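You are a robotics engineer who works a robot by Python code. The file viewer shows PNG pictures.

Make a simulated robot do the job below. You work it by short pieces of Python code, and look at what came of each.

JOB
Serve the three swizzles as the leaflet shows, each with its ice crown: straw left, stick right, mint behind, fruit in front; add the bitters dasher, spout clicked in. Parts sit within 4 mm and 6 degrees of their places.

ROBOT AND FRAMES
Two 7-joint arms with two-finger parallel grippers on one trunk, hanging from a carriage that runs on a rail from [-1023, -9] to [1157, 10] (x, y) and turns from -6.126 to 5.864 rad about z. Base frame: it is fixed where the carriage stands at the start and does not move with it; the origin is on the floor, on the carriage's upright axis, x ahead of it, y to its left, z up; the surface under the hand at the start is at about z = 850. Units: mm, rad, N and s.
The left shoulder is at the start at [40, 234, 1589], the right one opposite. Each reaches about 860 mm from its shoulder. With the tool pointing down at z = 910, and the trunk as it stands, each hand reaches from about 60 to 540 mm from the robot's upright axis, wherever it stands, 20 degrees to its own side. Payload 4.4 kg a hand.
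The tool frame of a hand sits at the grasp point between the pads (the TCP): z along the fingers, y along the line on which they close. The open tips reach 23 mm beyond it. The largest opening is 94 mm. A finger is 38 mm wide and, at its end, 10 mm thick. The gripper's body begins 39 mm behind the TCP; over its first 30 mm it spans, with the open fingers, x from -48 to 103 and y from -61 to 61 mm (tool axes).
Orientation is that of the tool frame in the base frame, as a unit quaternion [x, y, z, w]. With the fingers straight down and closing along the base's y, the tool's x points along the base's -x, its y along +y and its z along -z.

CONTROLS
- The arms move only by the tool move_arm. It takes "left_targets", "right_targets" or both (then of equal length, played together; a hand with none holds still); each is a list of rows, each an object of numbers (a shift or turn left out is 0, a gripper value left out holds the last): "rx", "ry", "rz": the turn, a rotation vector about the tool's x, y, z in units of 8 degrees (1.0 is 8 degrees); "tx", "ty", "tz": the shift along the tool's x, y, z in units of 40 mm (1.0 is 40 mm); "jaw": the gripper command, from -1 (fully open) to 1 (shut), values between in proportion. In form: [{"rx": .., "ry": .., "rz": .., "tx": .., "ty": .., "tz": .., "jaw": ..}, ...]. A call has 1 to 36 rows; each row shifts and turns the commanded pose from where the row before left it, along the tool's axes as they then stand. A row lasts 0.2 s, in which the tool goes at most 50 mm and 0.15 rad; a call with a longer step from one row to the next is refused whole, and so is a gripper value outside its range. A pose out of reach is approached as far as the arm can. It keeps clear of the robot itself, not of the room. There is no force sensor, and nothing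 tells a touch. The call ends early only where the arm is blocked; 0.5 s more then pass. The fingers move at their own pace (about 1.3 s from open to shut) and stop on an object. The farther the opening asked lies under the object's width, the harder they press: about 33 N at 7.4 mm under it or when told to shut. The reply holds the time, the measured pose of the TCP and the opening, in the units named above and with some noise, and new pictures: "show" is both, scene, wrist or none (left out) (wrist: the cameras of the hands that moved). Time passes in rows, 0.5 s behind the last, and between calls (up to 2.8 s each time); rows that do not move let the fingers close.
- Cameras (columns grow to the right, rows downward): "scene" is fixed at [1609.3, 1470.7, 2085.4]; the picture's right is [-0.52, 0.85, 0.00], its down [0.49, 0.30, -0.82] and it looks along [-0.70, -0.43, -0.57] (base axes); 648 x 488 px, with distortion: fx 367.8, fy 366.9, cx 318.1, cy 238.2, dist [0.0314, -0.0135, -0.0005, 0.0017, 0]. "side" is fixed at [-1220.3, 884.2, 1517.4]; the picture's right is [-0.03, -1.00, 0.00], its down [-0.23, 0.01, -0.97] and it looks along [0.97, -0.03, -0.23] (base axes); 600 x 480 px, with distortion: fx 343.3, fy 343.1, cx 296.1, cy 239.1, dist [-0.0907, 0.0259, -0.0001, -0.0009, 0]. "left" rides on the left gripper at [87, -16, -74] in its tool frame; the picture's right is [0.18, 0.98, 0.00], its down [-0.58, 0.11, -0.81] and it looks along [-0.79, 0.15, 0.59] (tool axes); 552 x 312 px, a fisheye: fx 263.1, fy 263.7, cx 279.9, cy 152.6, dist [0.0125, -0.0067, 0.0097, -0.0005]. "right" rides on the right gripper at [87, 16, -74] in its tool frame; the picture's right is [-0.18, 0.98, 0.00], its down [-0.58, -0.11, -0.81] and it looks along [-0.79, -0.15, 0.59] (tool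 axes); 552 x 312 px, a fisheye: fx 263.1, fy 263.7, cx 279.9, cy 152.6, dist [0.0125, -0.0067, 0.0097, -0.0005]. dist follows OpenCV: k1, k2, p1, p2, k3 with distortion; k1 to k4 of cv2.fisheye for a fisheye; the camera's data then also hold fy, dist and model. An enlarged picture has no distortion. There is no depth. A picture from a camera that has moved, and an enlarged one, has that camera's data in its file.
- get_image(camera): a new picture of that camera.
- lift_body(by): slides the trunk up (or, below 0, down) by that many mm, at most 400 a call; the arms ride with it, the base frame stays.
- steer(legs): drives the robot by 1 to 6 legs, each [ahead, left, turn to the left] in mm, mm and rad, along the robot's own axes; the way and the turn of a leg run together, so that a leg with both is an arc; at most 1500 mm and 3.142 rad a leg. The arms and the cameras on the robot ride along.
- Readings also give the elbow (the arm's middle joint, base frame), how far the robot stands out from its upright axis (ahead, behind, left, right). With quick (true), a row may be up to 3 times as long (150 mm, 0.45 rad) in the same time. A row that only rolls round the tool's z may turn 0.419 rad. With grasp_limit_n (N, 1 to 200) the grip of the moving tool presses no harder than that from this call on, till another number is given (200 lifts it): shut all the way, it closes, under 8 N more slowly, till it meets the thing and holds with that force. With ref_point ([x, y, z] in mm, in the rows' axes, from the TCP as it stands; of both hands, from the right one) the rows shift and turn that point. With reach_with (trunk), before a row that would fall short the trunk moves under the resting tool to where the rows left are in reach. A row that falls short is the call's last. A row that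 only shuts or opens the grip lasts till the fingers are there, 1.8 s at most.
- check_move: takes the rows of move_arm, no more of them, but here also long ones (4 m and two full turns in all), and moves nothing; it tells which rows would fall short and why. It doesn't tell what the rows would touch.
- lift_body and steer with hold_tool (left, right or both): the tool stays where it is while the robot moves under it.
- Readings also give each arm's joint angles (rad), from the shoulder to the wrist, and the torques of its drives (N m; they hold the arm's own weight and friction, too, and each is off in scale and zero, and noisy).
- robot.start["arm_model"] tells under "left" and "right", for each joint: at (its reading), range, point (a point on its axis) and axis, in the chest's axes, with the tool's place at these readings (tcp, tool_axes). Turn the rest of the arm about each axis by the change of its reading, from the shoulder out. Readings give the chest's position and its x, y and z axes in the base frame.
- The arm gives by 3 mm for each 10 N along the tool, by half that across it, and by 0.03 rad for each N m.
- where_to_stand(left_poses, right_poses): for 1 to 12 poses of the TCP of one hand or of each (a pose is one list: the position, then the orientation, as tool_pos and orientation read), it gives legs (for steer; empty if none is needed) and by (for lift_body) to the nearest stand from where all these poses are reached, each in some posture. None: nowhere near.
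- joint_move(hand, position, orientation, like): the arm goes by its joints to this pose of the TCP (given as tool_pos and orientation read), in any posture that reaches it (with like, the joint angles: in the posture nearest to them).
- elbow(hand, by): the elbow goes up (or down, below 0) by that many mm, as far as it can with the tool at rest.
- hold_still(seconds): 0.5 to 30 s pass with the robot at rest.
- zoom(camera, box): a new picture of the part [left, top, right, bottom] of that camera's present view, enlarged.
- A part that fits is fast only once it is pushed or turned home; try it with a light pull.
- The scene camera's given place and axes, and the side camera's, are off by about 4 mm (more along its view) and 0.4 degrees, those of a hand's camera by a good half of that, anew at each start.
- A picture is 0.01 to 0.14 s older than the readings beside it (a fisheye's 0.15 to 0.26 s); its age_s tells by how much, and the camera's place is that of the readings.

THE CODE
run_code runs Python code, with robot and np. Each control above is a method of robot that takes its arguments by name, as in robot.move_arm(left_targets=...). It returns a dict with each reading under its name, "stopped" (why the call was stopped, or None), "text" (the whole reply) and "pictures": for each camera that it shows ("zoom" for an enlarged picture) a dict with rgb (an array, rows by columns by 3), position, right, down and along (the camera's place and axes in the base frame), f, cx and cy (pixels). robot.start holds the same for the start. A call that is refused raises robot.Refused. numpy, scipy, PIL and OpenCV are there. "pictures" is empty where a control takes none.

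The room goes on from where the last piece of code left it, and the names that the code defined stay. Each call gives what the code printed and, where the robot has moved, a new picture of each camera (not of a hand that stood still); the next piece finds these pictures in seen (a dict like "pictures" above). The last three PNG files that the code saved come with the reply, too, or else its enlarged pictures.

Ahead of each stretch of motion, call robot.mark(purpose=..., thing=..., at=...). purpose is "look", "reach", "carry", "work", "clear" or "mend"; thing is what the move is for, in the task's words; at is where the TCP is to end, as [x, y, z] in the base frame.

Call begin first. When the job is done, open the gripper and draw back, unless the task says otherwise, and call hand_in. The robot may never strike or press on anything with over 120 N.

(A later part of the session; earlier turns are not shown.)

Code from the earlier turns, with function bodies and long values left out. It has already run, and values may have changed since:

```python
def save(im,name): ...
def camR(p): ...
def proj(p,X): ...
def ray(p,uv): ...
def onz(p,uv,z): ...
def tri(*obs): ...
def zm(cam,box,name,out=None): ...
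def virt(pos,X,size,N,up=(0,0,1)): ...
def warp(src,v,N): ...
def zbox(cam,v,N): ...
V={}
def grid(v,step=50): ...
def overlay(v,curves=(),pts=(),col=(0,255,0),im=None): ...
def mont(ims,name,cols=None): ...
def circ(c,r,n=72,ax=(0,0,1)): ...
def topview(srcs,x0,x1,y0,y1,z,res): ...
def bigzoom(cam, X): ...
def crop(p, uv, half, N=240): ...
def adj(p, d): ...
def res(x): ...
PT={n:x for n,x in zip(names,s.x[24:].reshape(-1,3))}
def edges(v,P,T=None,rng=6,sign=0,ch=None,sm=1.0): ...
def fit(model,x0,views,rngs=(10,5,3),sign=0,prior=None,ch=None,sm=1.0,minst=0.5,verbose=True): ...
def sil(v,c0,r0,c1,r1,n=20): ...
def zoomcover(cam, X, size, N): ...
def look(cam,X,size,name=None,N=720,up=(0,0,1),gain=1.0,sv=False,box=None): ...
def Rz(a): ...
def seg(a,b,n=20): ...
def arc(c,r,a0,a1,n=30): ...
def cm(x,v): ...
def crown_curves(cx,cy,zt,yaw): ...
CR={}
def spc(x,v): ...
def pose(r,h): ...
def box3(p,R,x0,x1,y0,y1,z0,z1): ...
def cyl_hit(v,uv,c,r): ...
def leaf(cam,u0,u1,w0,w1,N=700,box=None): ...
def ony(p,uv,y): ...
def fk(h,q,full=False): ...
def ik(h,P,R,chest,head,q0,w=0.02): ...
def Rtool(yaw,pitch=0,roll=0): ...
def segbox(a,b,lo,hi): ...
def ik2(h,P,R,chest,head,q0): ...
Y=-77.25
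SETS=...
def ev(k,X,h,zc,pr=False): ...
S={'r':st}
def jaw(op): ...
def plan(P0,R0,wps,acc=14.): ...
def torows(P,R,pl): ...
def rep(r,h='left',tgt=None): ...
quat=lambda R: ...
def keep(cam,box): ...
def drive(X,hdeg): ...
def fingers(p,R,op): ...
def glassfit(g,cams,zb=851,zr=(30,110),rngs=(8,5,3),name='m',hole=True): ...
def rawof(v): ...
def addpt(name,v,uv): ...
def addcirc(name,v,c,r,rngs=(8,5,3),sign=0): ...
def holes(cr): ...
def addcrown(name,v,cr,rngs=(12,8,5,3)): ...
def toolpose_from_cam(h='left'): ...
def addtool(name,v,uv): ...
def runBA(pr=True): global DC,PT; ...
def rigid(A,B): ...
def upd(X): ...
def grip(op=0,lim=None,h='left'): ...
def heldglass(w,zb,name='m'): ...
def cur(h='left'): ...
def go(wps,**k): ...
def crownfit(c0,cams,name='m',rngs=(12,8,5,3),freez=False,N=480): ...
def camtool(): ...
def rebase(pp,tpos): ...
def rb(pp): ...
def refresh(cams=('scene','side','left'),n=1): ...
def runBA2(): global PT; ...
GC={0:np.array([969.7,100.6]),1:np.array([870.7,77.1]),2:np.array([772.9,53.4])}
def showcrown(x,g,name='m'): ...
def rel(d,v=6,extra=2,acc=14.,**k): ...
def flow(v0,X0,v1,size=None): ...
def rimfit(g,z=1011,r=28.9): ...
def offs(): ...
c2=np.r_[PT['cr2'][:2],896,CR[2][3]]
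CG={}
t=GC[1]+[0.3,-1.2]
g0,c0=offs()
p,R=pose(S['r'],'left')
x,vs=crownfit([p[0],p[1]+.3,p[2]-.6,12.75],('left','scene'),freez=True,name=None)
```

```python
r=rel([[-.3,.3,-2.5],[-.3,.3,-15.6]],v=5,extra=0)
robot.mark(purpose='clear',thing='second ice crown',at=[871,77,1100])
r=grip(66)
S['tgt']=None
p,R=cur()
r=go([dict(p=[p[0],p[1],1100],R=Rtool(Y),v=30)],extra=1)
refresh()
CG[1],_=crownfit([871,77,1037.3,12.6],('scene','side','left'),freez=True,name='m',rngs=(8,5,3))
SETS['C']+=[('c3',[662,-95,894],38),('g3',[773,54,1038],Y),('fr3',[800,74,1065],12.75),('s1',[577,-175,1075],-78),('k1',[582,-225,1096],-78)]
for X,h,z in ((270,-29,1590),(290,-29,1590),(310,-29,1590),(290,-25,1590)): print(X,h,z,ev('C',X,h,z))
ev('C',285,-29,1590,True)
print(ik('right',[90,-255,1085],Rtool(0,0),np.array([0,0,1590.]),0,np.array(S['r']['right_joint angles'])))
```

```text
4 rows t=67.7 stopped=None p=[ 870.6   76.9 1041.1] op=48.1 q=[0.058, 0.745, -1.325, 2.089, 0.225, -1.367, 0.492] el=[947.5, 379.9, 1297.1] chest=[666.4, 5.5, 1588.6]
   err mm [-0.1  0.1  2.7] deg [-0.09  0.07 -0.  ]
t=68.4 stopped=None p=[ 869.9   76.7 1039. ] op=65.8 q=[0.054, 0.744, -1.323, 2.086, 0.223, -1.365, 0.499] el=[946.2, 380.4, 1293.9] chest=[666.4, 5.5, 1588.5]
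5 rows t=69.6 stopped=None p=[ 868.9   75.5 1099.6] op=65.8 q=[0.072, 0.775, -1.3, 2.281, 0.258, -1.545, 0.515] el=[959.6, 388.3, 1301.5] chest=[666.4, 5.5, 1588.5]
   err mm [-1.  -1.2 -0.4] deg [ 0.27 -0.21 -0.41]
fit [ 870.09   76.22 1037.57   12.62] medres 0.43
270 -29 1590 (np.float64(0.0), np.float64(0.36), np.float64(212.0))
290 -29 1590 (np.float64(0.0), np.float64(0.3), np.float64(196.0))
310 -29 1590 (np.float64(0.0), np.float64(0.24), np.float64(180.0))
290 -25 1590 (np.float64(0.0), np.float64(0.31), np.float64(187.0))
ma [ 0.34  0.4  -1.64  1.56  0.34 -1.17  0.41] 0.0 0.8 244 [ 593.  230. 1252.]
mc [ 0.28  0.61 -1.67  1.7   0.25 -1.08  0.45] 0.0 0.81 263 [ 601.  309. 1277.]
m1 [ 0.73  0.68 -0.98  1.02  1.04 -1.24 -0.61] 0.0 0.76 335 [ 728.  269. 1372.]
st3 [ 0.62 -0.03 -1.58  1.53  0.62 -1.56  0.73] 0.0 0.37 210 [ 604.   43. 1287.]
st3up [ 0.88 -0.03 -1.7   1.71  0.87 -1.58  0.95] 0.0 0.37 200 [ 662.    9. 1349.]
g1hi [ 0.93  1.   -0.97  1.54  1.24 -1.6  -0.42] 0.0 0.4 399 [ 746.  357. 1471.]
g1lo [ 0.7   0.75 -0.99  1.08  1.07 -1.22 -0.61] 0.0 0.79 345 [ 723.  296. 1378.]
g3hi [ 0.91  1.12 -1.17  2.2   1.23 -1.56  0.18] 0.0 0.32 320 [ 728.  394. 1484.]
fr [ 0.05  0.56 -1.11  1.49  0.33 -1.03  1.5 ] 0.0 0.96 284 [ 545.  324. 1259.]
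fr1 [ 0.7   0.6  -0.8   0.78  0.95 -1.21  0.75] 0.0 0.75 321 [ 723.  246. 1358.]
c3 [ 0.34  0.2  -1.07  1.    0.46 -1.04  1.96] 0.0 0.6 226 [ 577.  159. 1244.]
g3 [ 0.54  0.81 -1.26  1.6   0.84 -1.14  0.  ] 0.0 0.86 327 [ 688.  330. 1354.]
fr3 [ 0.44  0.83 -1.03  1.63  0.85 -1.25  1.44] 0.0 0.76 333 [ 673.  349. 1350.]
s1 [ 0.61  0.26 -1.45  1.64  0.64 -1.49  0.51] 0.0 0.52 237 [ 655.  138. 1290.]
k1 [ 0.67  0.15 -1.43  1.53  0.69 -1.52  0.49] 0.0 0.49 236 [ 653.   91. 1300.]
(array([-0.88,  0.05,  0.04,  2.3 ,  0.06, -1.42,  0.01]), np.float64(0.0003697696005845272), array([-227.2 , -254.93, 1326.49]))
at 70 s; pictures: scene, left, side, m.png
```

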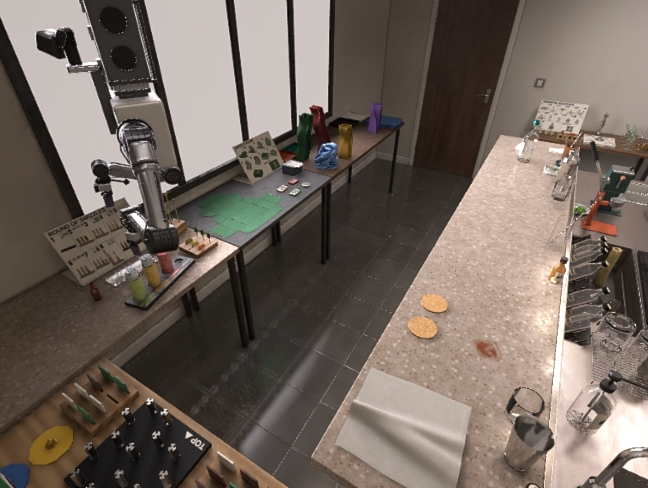

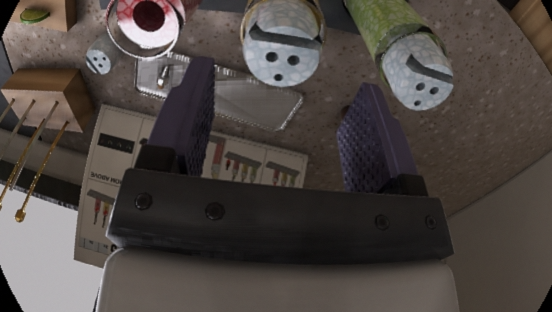

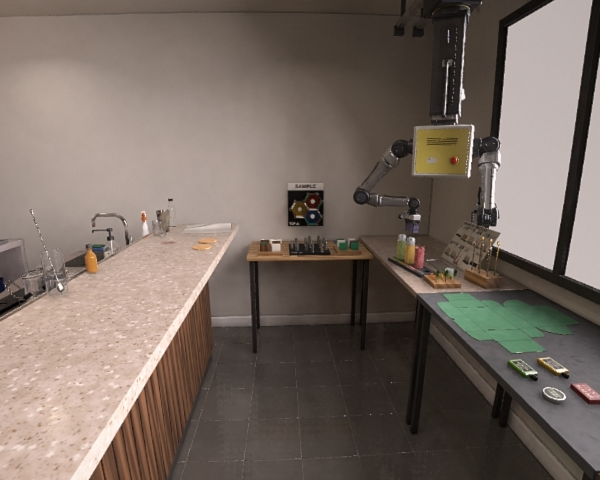

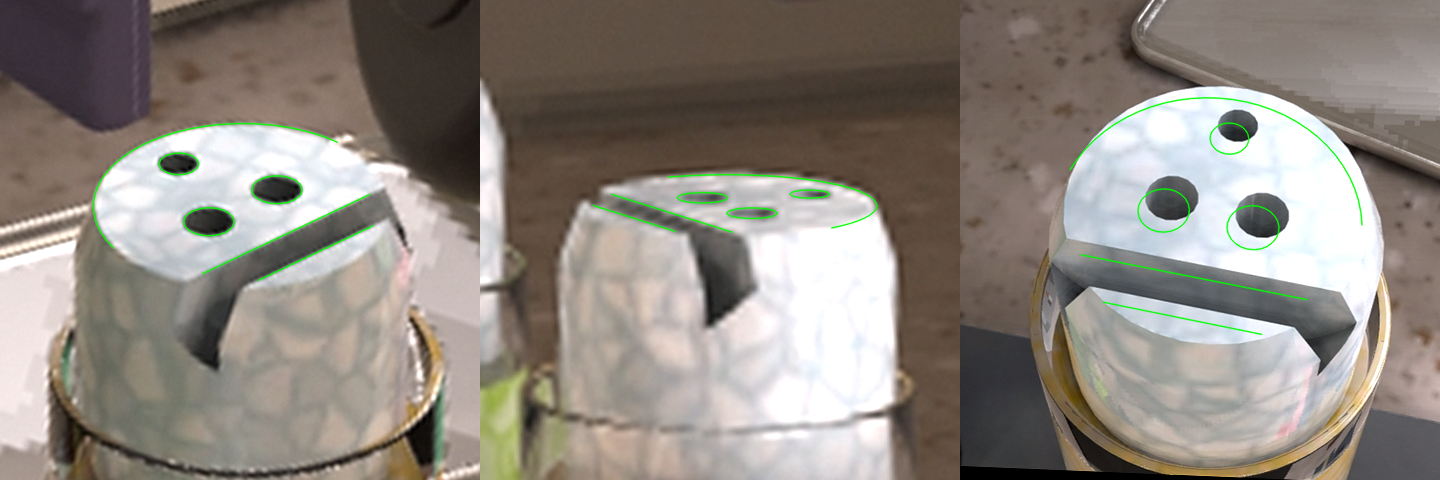

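```python
leg=drive(280,-29);print(leg)
robot.mark(purpose='reach',thing='third ice crown',at=[662,-95,894])
r=robot.steer(legs=[leg]);S['tgt']=None;rep(r);print(r['right_tool_pos'],r['right_elbow'],r['robot x, y, heading'],r['chest axes'])
```

```text
[-336.4804043902562, -189.9875937619901, -0.00013480047569369713]
t=72.3 stopped=None p=[ 484.7   71.  1099. ] op=65.8 q=[0.072, 0.775, -1.3, 2.279, 0.258, -1.543, 0.515] el=[571.4, 382.3, 1303.2] chest=[281.1, 2.5, 1589.7]
[364.5, -320.5, 1174.1] [73.0, -170.6, 1239.2] [279.9, 1.0, -0.51] [[0.8731, -0.4876, 0.0001], [0.4876, 0.8731, -0.0001], [0.0, 0.0001, 1.0]]
at 72 s; pictures: scene, right, left, side
```

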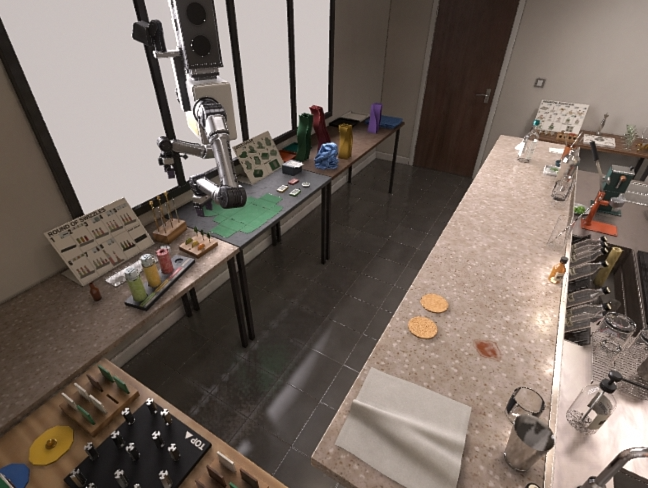

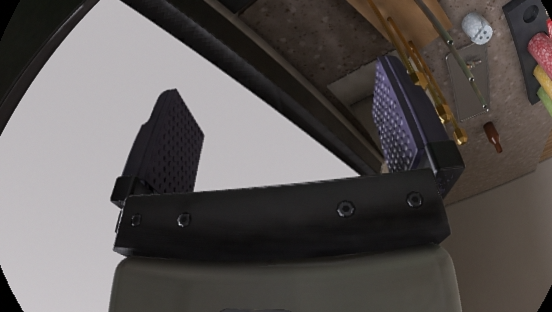

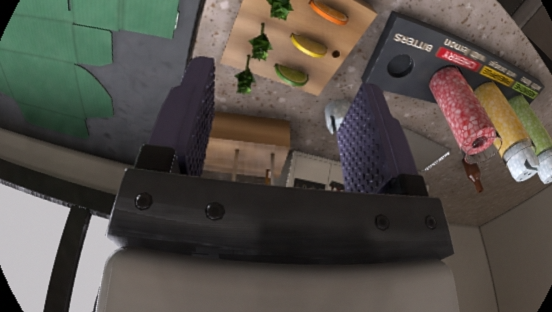

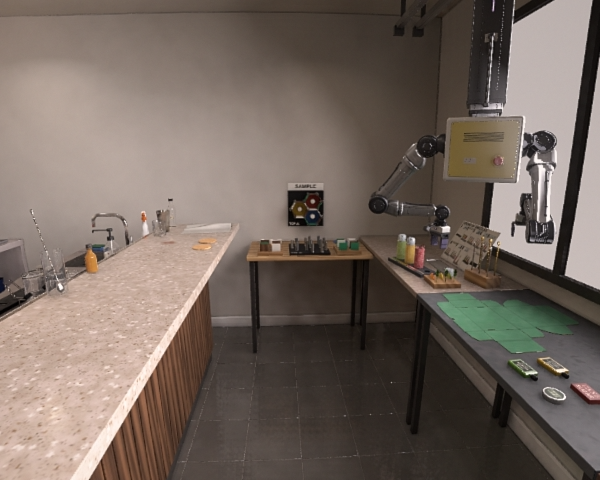

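```python
refresh()
c3=np.r_[PT['cr3'][:2],892.3,128.05]
x,_=crownfit(c3,('side',),name=None,rngs=(8,5,3))
P,R=cur();pl=plan(P,R,[dict(p=[640,-72,1000],R=Rtool(-25),b=35,op=66),dict(p=[c3[0],c3[1],960],b=12,v=30),dict(p=[c3[0],c3[1],934],v=16)])
L=torows(P,R,pl)+[{'tx':0.}]*2
Pr,Rr=pose(S['r'],'right');n=len(pl)
s=(1-np.cos(np.pi*np.arange(1,n+1)/n))/2
tr=np.array([240,-266,1085.])
Rw=torows(Pr,Rr,[(Pr+(tr-Pr)*t,Rr,None) for t in s])+[{'tx':0.}]*2
print(len(L),robot.check_move(left_targets=L,right_targets=Rw)['text'])
r=robot.move_arm(left_targets=L,right_targets=Rw);S['tgt']=pl[-1][:2];rep(r,'left',pl[-1]);print(r['right_tool_pos'],r['right_elbow'],r['right_joint angles'])
refresh()
x,vs=crownfit(c3,('left',),rngs=(16,10,6,3))
```

```text
fit [661.36 -94.96 128.2 ] medres 0.5
15 every row is in reach
t=75.3 stopped=None p=[660.9 -94.2 932.7] op=65.8 q=[0.278, 0.232, -0.939, 1.196, 0.389, -1.201, 0.836] el=[563.4, 183.4, 1239.5] chest=[280.7, 2.6, 1590.1]
   err mm [-0.93  0.93 -1.3 ] deg [-0.09  0.14  0.04]
[237.7, -266.1, 1084.4] [-49.1, -107.4, 1334.4] [-0.902, 0.058, 0.033, 2.3, 0.061, -1.332, 0.016]
fit [661.06 -95.06 128.26] medres 0.27
at 75 s; pictures: scene, right, left, side, m.png
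```

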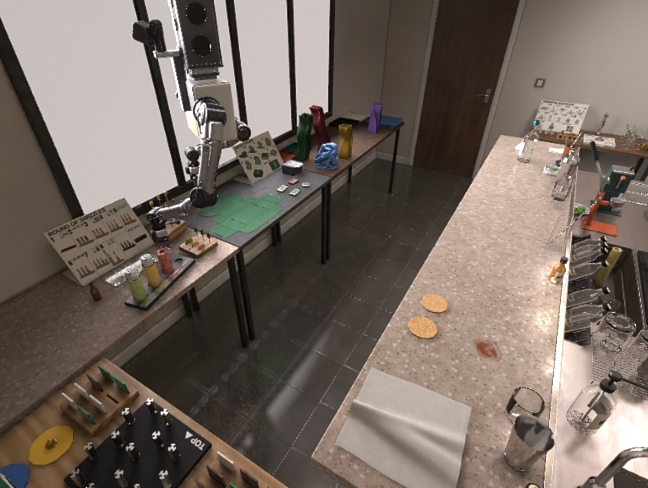

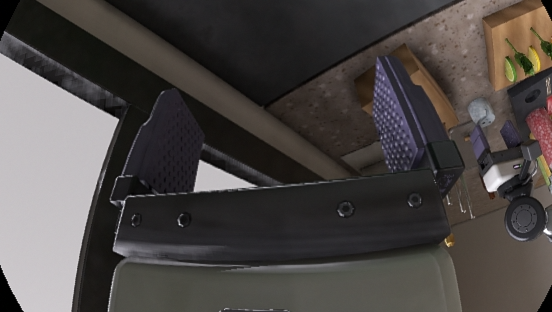

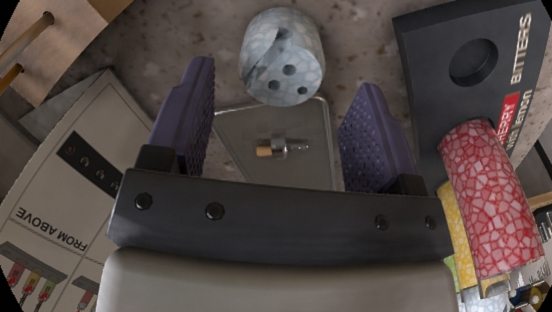

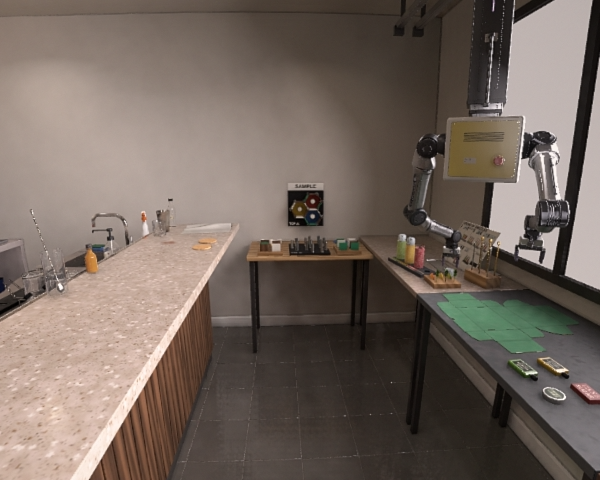

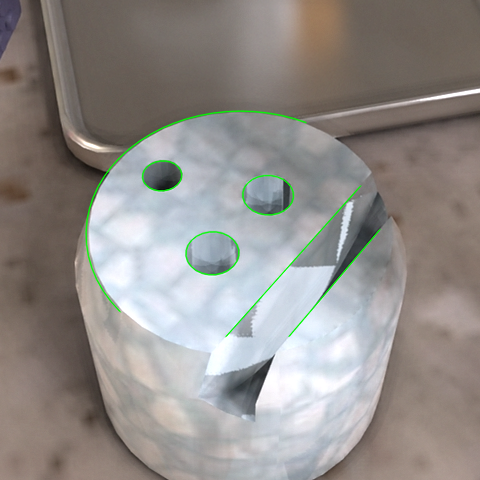

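```python
V['spside2']=look('left',[760,-120,863],70,N=560,gain=1.6)
r=go([dict(p=[x[0],x[1],894.6],v=16)])
r=grip(0,lim=12)
p,R=pose(S['r'],'left');Y3=-25+12.75-x[3]
t=np.array([773.3,53.6])
robot.mark(purpose='carry',thing='third ice crown onto the cherry glass',at=[t[0],t[1],1039])
r=go([dict(p=[p[0]+3,p[1]+3,1000],R=Rtool(-35),b=35,v=40),dict(p=[t[0]-35,t[1]-50,1090],R=Rtool(-120),b=25),dict(p=[t[0],t[1],1090],R=Rtool(Y3),b=8,v=35),dict(p=[t[0],t[1],1068],v=12,b=1),dict(p=[t[0],t[1],1060],v=5)],extra=2)
refresh(('scene','side','left','right'));p,R=pose(S['r'],'left');GI=2
g0,c0=offs();print(g0,c0,c0-g0)
x,vs=crownfit([p[0],p[1],p[2]-2,12.75],('left',),freez=True,name=None);print('crown in tool',R.T@(x[:3]-p))
def showcrown(x,g,name='m',cams=('scene','side','left')):
    ims=[]
    for c in cams:
        v=look(c,[x[0],x[1],x[2]-30],110,N=560 if len(cams)<4 else 440,gain=1.7)
        ims.append(overlay(v,crown_curves(*x)+sil(v,[x[0],x[1],x[2]-41],24.4,[x[0],x[1],x[2]-10],24.4)+[circ([x[0],x[1],x[2]-41],24.4)],im=overlay(v,[circ([g[0],g[1],1011],28.9)],col=(255,255,0))))
    mont(ims,name)
showcrown(x,g0,cams=('scene','side','left','right'))
```

```text
4 rows t=76.5 stopped=None p=[661.2 -95.4 895.6] op=65.8 q=[0.295, 0.166, -0.941, 0.995, 0.386, -1.072, 0.789] el=[554.6, 159.1, 1237.8] chest=[280.7, 2.6, 1590.1]
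   err mm [ 0.14 -0.34  1.  ] deg [-0.09  0.14  0.04]
t=78.5 stopped=None p=[661.3 -95.4 895.5] op=48.2 q=[0.295, 0.166, -0.941, 0.995, 0.384, -1.072, 0.789] el=[554.6, 159.1, 1237.8] chest=[280.7, 2.6, 1590.1]
25 rows t=83.7 stopped=None p=[ 773.3   55.5 1061.4] op=48.2 q=[0.595, 0.845, -1.3, 1.662, 0.88, -1.161, -1.068] el=[696.4, 335.5, 1369.3] chest=[280.6, 2.6, 1589.9]
   err mm [0.  1.9 1.4] deg [-0.19  0.18  0.13]
[773.88  53.4 ] [773.09  55.05] [-0.79  1.65]
fit [ 773.02   55.18 1058.45   12.87] medres 0.22
crown in tool [-0.41  0.06  2.95]
at 84 s; pictures: scene, left, side, m.png
```

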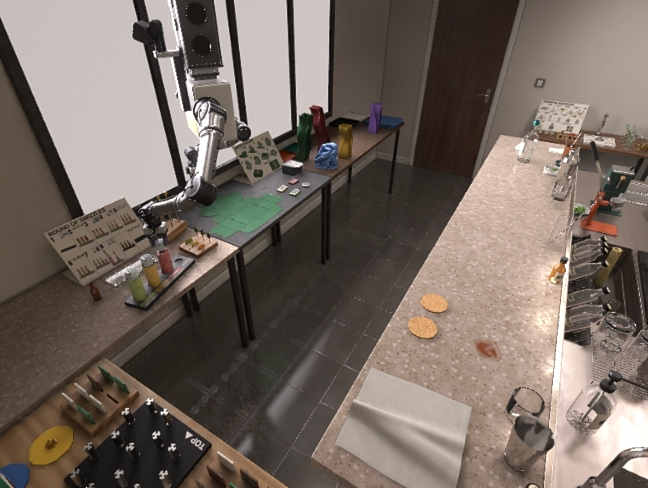

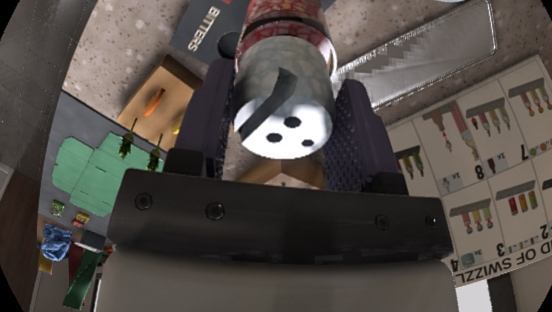

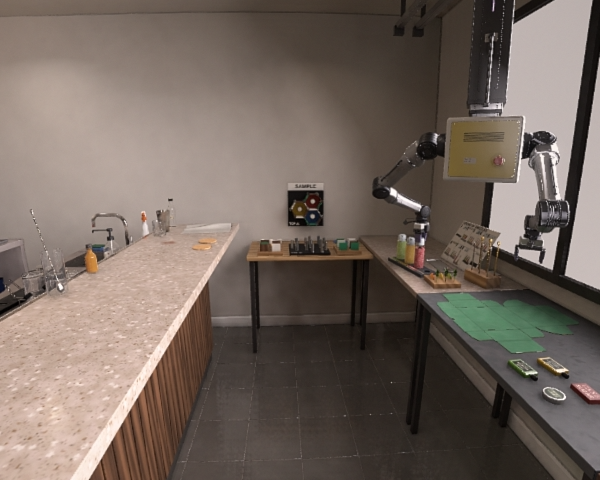

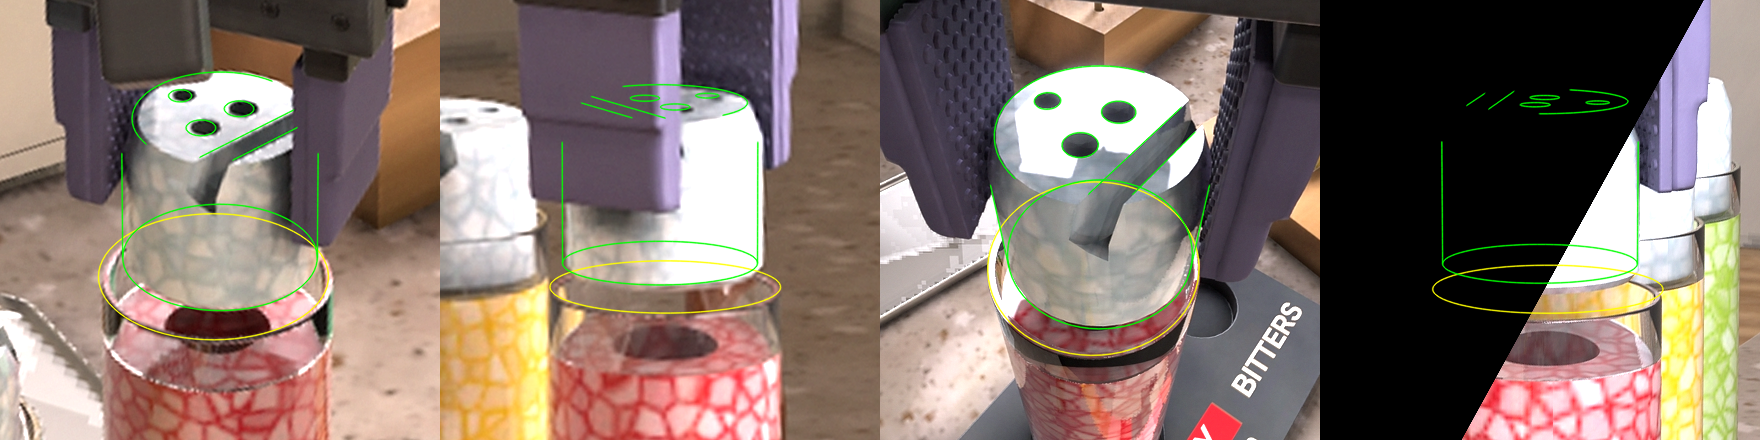

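```python
r=rel([[.7,-.2,-4],[.7,-.2,-21.4]],v=5,extra=0)
robot.mark(purpose='clear',thing='third ice crown',at=[773,54,1090])
r=grip(66)
MH=[upd(m) for m in ([484.09,63.57,877.55],[483.2,13.48,877.55],[482.22,-36.28,877.55])];print(MH)
m=MH[0]
robot.mark(purpose='reach',thing='first mint sprig',at=[m[0],m[1],926])
p,R=cur()
r=go([dict(p=[p[0],p[1],1088],b=18,v=30),dict(p=[620,60,1075],R=Rtool(-108),b=40,op=48),dict(p=[m[0],m[1],1020],R=Rtool(-91.1),b=20),dict(p=[m[0],m[1],990],v=16)],extra=2)
refresh()
CG[2],_=crownfit([773.5,54,1037.5,12.75],('scene','side'),freez=True,name='m2',rngs=(8,5,3))
ims=[]
for c in ('scene','side','left'):
    v=look(c,m+[0,0,40],110,'mint'+c,N=560,gain=1.5);ims.append(overlay(v,[circ(m,2.8)],[m+[0,0,72]]))
mont(ims,'m')
```

```text
5 rows t=85.0 stopped=None p=[ 772.7   53.7 1040.7] op=48.2 q=[0.581, 0.812, -1.307, 1.593, 0.871, -1.122, -1.089] el=[692.9, 329.3, 1362.7] chest=[280.7, 2.6, 1590.0]
   err mm [-1.3 -1.6  0.7] deg [-0.19  0.18  0.13]
t=86.0 stopped=None p=[ 774.    53.7 1039.3] op=66.2 q=[0.579, 0.81, -1.309, 1.59, 0.871, -1.122, -1.089] el=[694.0, 326.2, 1361.8] chest=[280.7, 2.6, 1589.9]
[array([486.4 ,  62.81, 876.93]), array([485.54,  12.72, 876.94]), array([484.59, -37.04, 876.96])]
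16 rows t=89.3 stopped=None p=[487.9  62.8 992.2] op=48.4 q=[0.049, 0.672, -1.312, 1.908, 0.215, -1.265, 0.215] el=[552.3, 360.7, 1278.7] chest=[280.7, 2.6, 1589.9]
   err mm [ 1.5  -0.01  2.2 ] deg [-0.24 -0.08 -0.2 ]
fit [ 772.51   53.53 1037.4    12.58] medres 0.58
at 89 s; pictures: scene, left, side, m2.png, m.png
```

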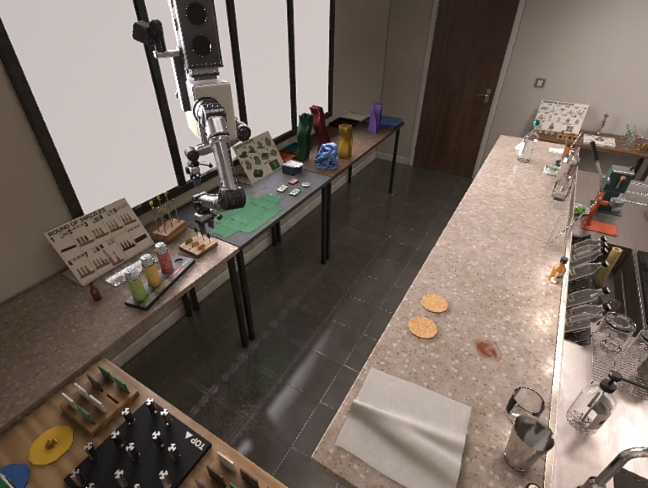

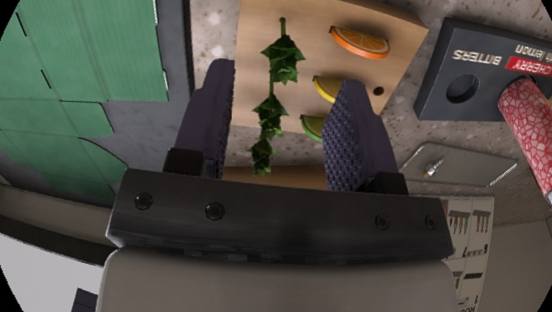

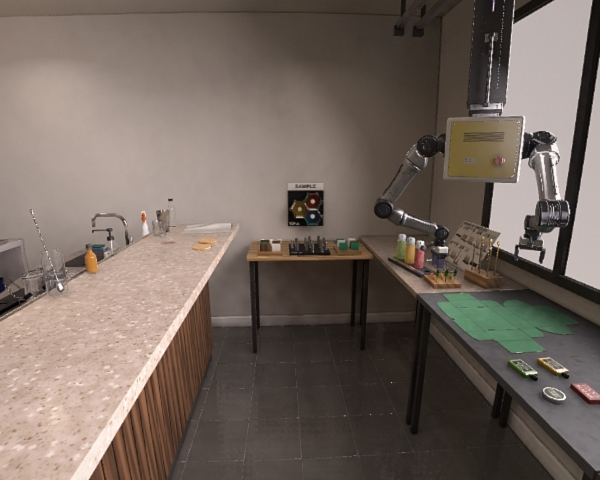

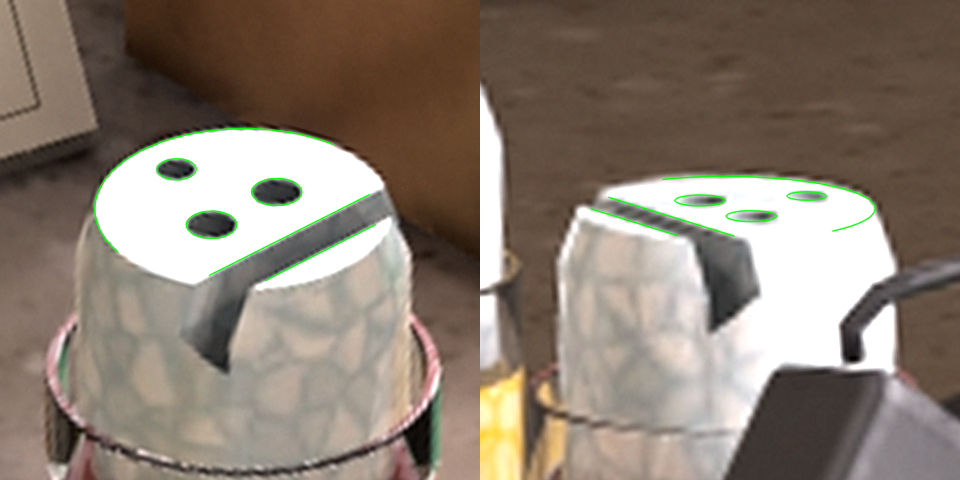

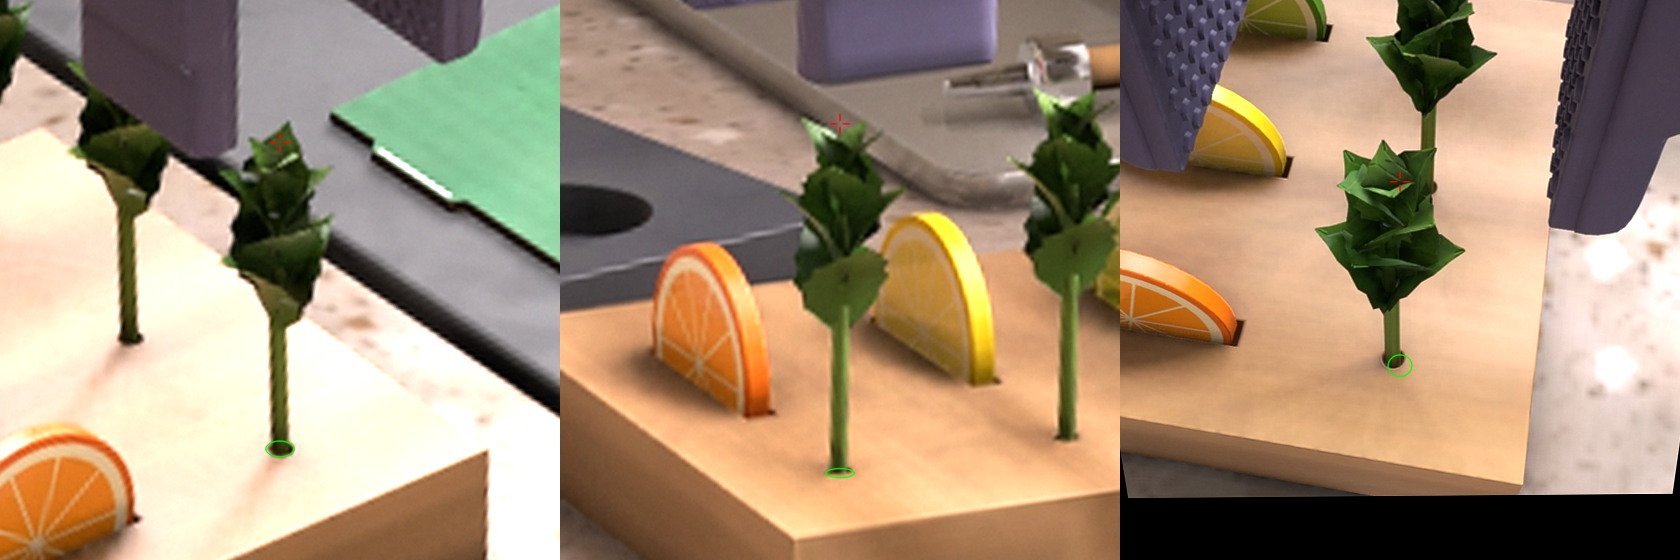

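```python
h=onz(V['mintleft'],(273,359),877.2);print(h,h-m)
r=go([dict(p=[h[0]+.8,h[1]-.2,927],v=20)])
r=grip(0,lim=8)
refresh()
p,R=pose(S['r'],'left')
ims=[]
for c in ('scene','side','left'):
    v=look(c,m+[0,0,40],110,'mint'+c,N=560,gain=1.5);ims.append(v['rgb'])
mont(ims,'m')
```

```text
[488.15  61.59 877.2 ] [ 1.75 -1.22  0.27]
5 rows t=90.7 stopped=None p=[488.2  60.9 925.6] op=48.4 q=[0.045, 0.581, -1.318, 1.653, 0.202, -1.101, 0.178] el=[539.6, 335.0, 1262.3] chest=[280.7, 2.6, 1589.9]
   err mm [-0.75 -0.49 -1.4 ] deg [-0.24 -0.08 -0.2 ]
t=92.9 stopped=None p=[487.8  60.7 925.5] op=22.4 q=[0.045, 0.581, -1.318, 1.653, 0.204, -1.101, 0.178] el=[539.6, 335.0, 1262.3] chest=[280.6, 2.6, 1589.9]
at 93 s; pictures: scene, left, side, m.png
```

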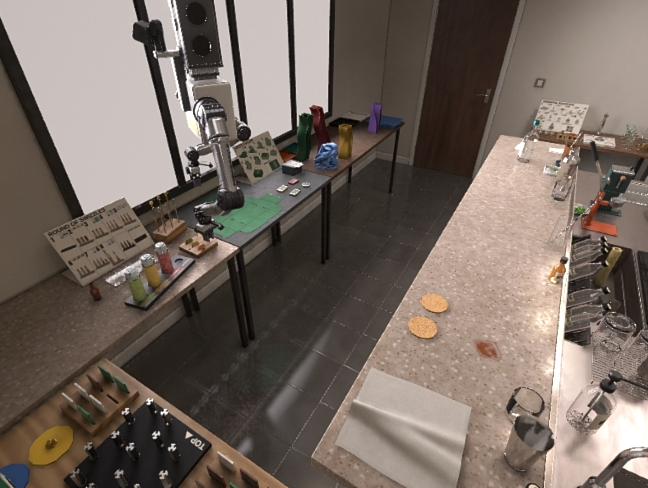

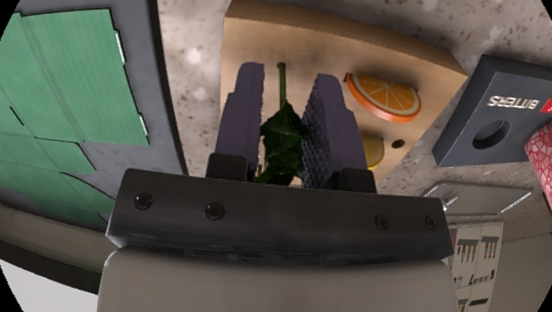

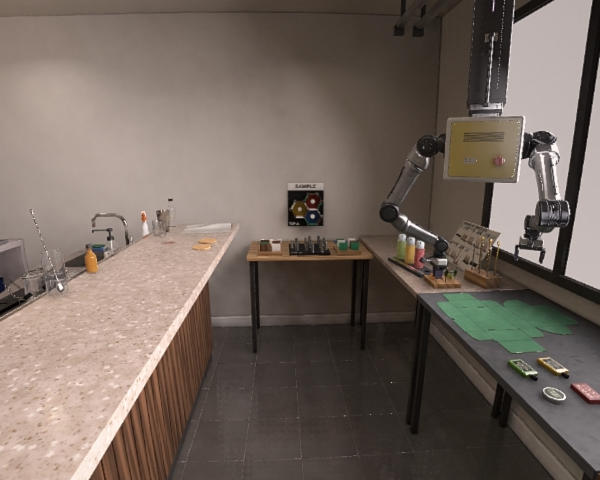

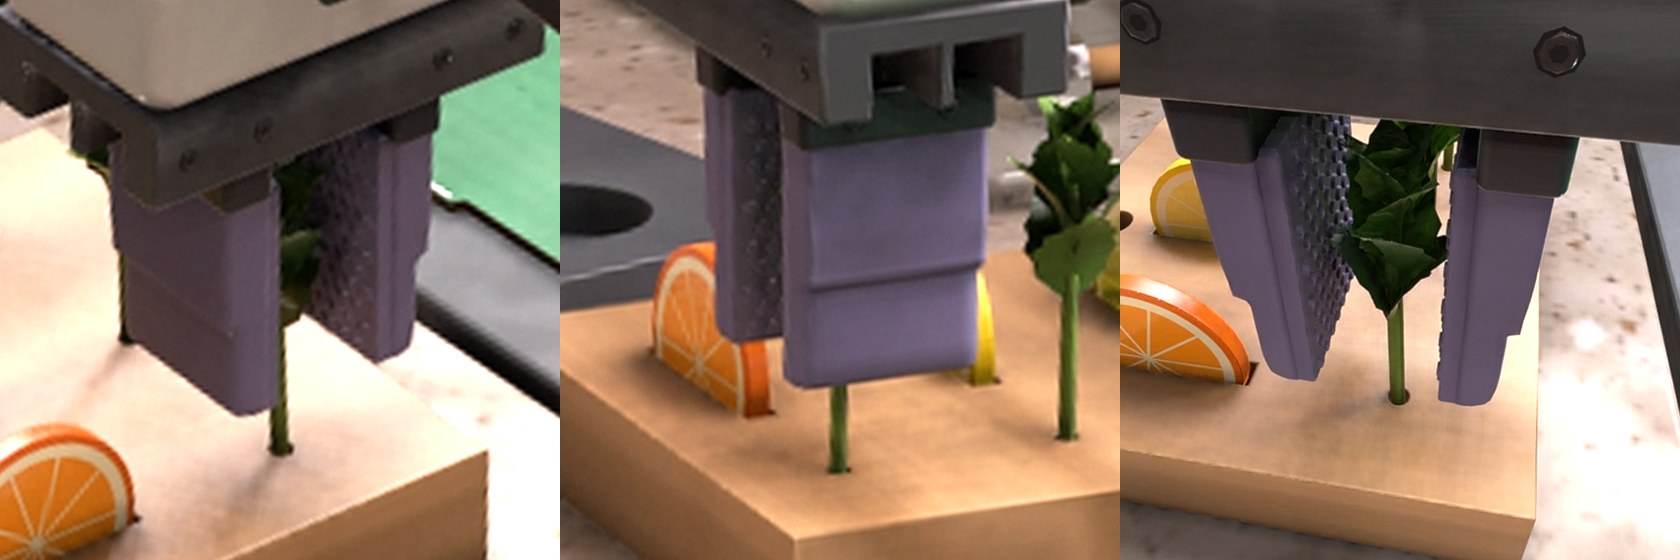

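```python
t=holes(CG[0])[2];p,R=cur()
robot.mark(purpose='carry',thing='first mint sprig into the rear hole of the absinthe crown',at=[t[0],t[1],1088])
r=go([dict(p=p+[0,0,34],v=14,b=4),dict(p=p+[0,0,90],b=40),dict(p=[690,62,1150],R=Rtool(Y),b=50),dict(p=[t[0],t[1],1150],b=10),dict(p=[t[0],t[1],1130],v=12,b=1),dict(p=[t[0],t[1],1122],v=5)],extra=2)
refresh(('scene','side','left','right'))
ims=[]
for c in ('scene','side','left'):
    v=look(c,t+[0,0,15],70,'mint'+c,N=600,gain=1.4);ims.append(overlay(v,crown_curves(*CG[0])))
mont(ims,'m')
```

```text
24 rows t=97.8 stopped=None p=[ 973.3   85.2 1121.3] op=22.2 q=[0.723, 0.703, -0.897, 1.086, 1.002, -1.332, -0.606] el=[729.7, 278.0, 1376.4] chest=[280.7, 2.6, 1589.5]
   err mm [-0.4  -0.47 -0.7 ] deg [ 0.09 -0.07 -0.25]
at 98 s; pictures: scene, left, side, m.png
```

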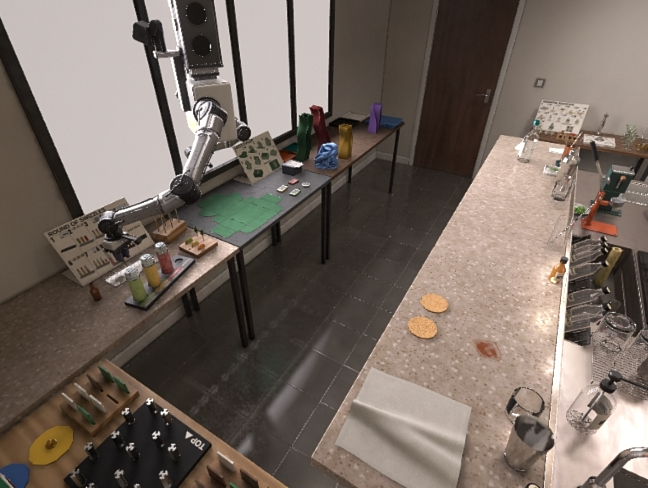

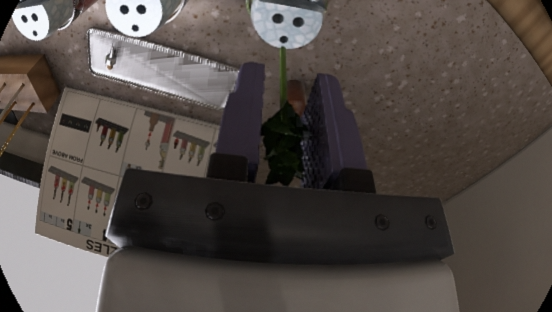

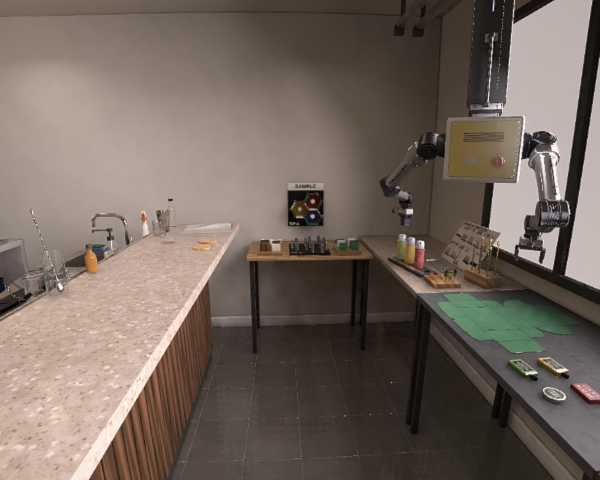

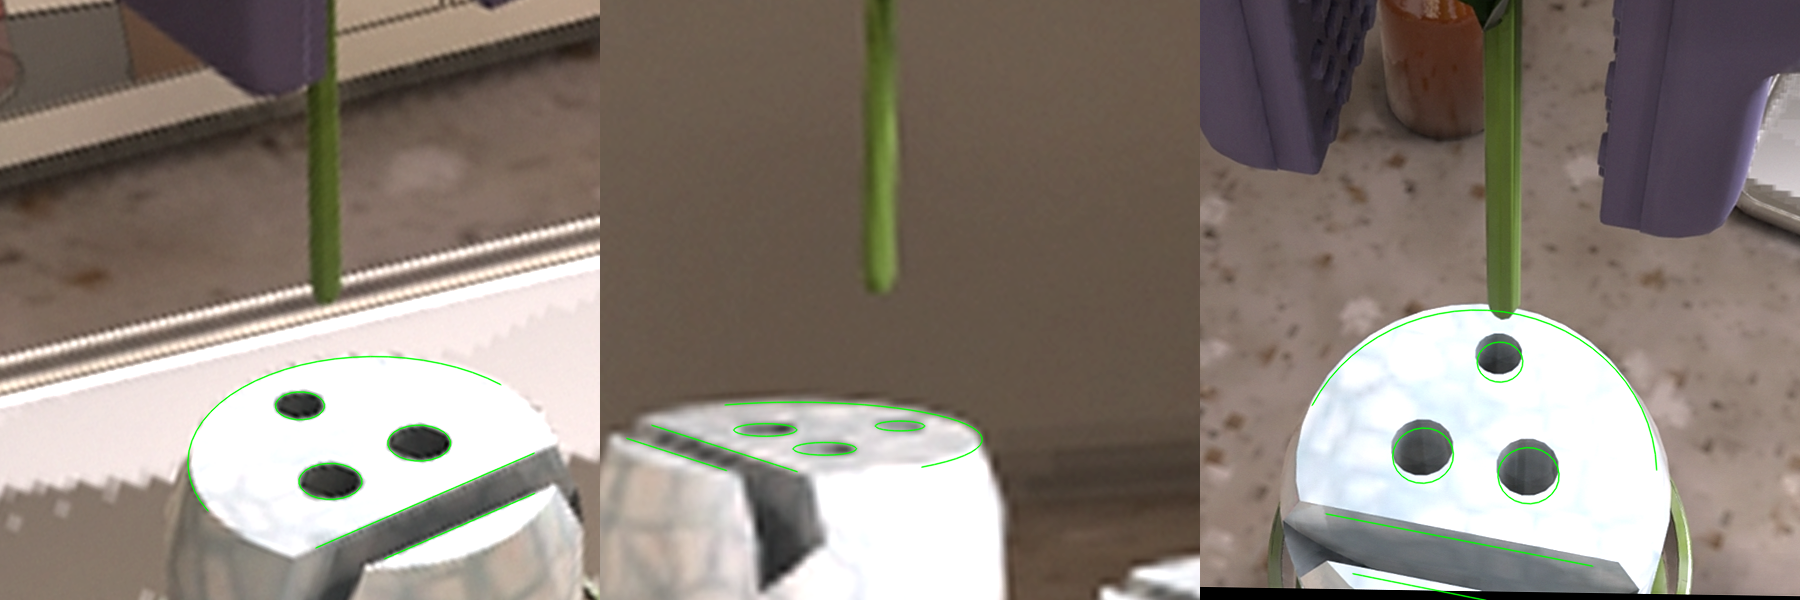

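```python
def reg(v,cr,rngs=(14,9,5,3)):
    x=fit(lambda x,v:crown_curves(x[0],x[1],cr[2],cr[3]),cr[:2],[v],rngs=rngs,verbose=False)
    d=np.r_[x-cr[:2],0];a=v['along'];dd=d-a*(a@d)
    w=dict(v);w['position']=v['position']-dd;return w,d[:2]
def tipfit(cr,hole,r,tip0,cams=('scene','side','left'),L=(4,28),rt=None,name='m',size=70,rngs=(22,12,6,4),lean0=(0,0),box=None,up=14,wts=None):
    rt=r if rt is None else rt
    vs=[];tip0=np.array(tip0,float)
    for c in cams:
        v=look(c,np.r_[hole[:2],hole[2]+up],size,N=560,gain=1.25,box=box if c=='left' else None);w,d=reg(v,cr);vs.append(w);print(' reg',c,d,end=';')
    print()
    def m(x,v,z):
        a=np.array([x[0],x[1],z]);u=np.array([x[2]/57.3,x[3]/57.3,1])
        return sil(v,a+u*L[0],r,a+u*L[1],r,24)
    z=tip0[2];x=np.r_[tip0[:2],lean0]
    for it in range(2):
        x=fit(lambda x,v:m(x,v,z),x,vs,rngs=rngs if it==0 else (4,3),verbose=False,prior=lambda x:(x[2:]-lean0)*.3,sm=1.5)
        zs=[]
        for v in vs:
            if v['cam']=='left': continue
            def e(q,v):
                c=np.array([x[0],x[1],q[0]]);d=v['position']-c;d[2]=0;d/=np.linalg.norm(d);s=np.cross([0,0,1],d)
                return [seg(c+d*rt-s*rt*.4,c+d*rt+s*rt*.4,7)]
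            zs.append(fit(e,[z],[v],rngs=(22,6) if it==0 else (6,),verbose=False,sm=1.5)[0])
        z=np.mean(zs) if zs else z
    tip=np.r_[x[:2],z];print('tip-hole',tip-hole,'lean',x[2:],'z',np.round(zs,1))
    ims=[]
    for v in vs:
        im=overlay(v,crown_curves(*cr),col=(255,255,0))
        ims.append(overlay(v,m(x,v,z)+[circ(tip,rt,24)],im=im,col=(255,0,255)))
    mont(ims,name);return tip,x[2:],vs
tip0=tri((V['mintscene'],(327,296)),(V['mintside'],(280,291)))[0];print(tip0)
tip,lean,vs=tipfit(CG[0],t,1.8,tip0,rt=1.1,L=(4,24))
```

```text
[ 971.58   88.79 1054.27]
 reg scene [-0.03 -0.02]; reg side [0.65 0.19]; reg left [ 0.61 -0.92];
tip-hole [-1.95  2.96 14.62] lean [ 0.69 -0.87] z [1051.8 1052.6]
at 98 s; pictures: m.png
```

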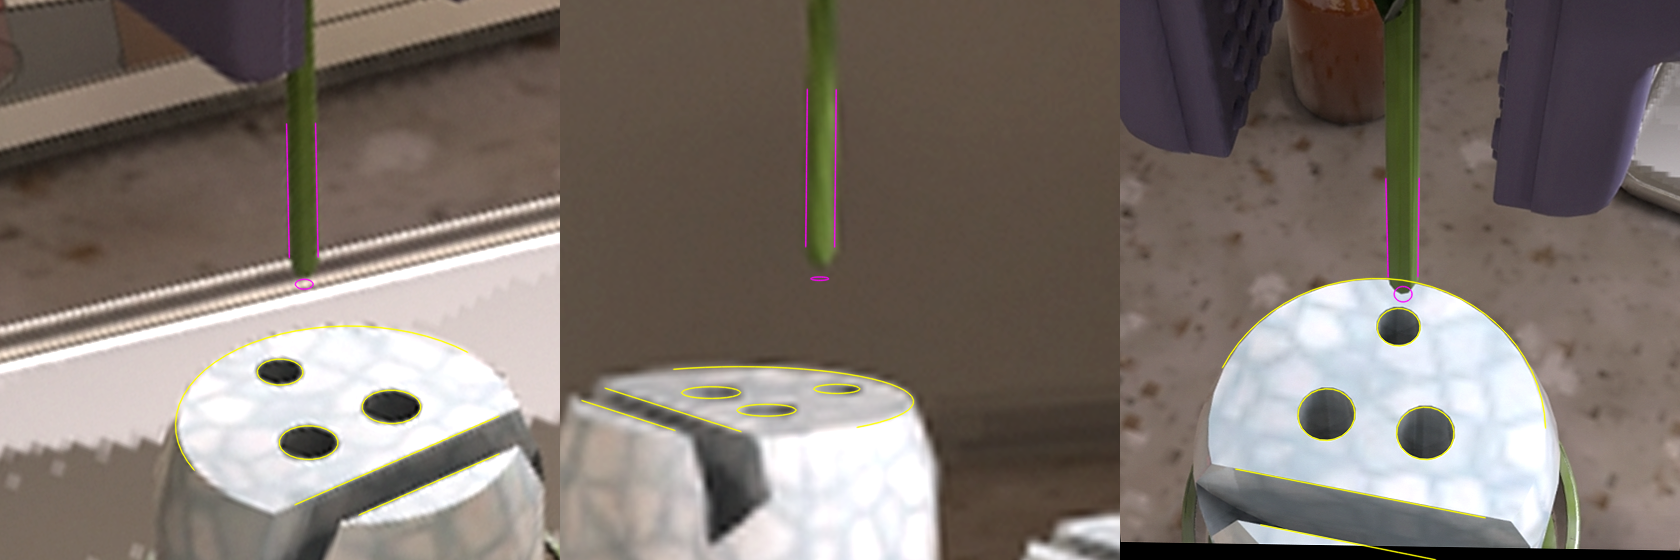

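```python
def tipfit(cr,hole,r,tip0,cams=('scene','side','left'),L=(4,28),rt=None,name='m',size=60,rngs=(22,12,6,4),lean0=(0,0),box=None,up=10,zcam='side',zr=14,N=480):
    rt=r if rt is None else rt
    vs=[];tip0=np.array(tip0,float)
    for c in cams:
        v=look(c,np.r_[hole[:2],hole[2]+up],size,N=N,gain=1.25,box=box if c=='left' else None);w,d=reg(v,cr);vs.append(w);print(' reg',c,d,end=';')
    print()
    def m(x,v,z):
        a=np.array([x[0],x[1],z]);u=np.array([x[2]/57.3,x[3]/57.3,1])
        return sil(v,a+u*L[0],r,a+u*L[1],r,24)
    z=tip0[2];x=np.r_[tip0[:2],lean0]
    for it in range(2):
        x=fit(lambda x,v:m(x,v,z),x,vs,rngs=rngs if it==0 else (4,3),verbose=False,prior=lambda x:(x[2:]-lean0)*.3,sm=1.5)
        for v in vs:
            if v['cam']!=zcam or it: continue
            def e(q,v):
                c=np.array([x[0],x[1],q[0]]);d=v['position']-c;d[2]=0;d/=np.linalg.norm(d);s=np.cross([0,0,1],d)
                return [seg(c+d*rt-s*rt*.4,c+d*rt+s*rt*.4,7)]
            z=fit(e,[z],[v],rngs=(zr,5),verbose=False,sm=2)[0]
    tip=np.r_[x[:2],z];print('tip-hole',tip-hole,'lean',x[2:])
    ims=[]
    for v in vs:
        im=overlay(v,crown_curves(*cr),col=(255,255,0))
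        ims.append(overlay(v,m(x,v,z)+[circ(tip,rt,24)],im=im,col=(255,0,255)))
    mont(ims,name);return tip,x[2:],vs
r=rel([[1.95,-2.96,-8],[1.95,-2.96,-12.5]],v=3.5)
refresh()
tip,lean,vs=tipfit(CG[0],t,1.8,t+[0,0,4.2],rt=1.1,L=(4,24),lean0=lean)
```

```text
6 rows t=99.2 stopped=None p=[ 975.8   83.9 1107.6] op=22.2 q=[0.724, 0.674, -0.902, 1.028, 0.995, -1.304, -0.628] el=[726.3, 265.9, 1369.6] chest=[280.7, 2.6, 1589.5]
   err mm [ 0.55  1.66 -1.2 ] deg [-0.07 -0.09 -0.25]
 reg scene [-0.03  0.01]; reg side [0.47 0.12]; reg left [0.51 0.68];
tip-hole [0.52 0.47 3.59] lean [ 0.84 -1.15]
at 99 s; pictures: scene, left, side, m.png
```

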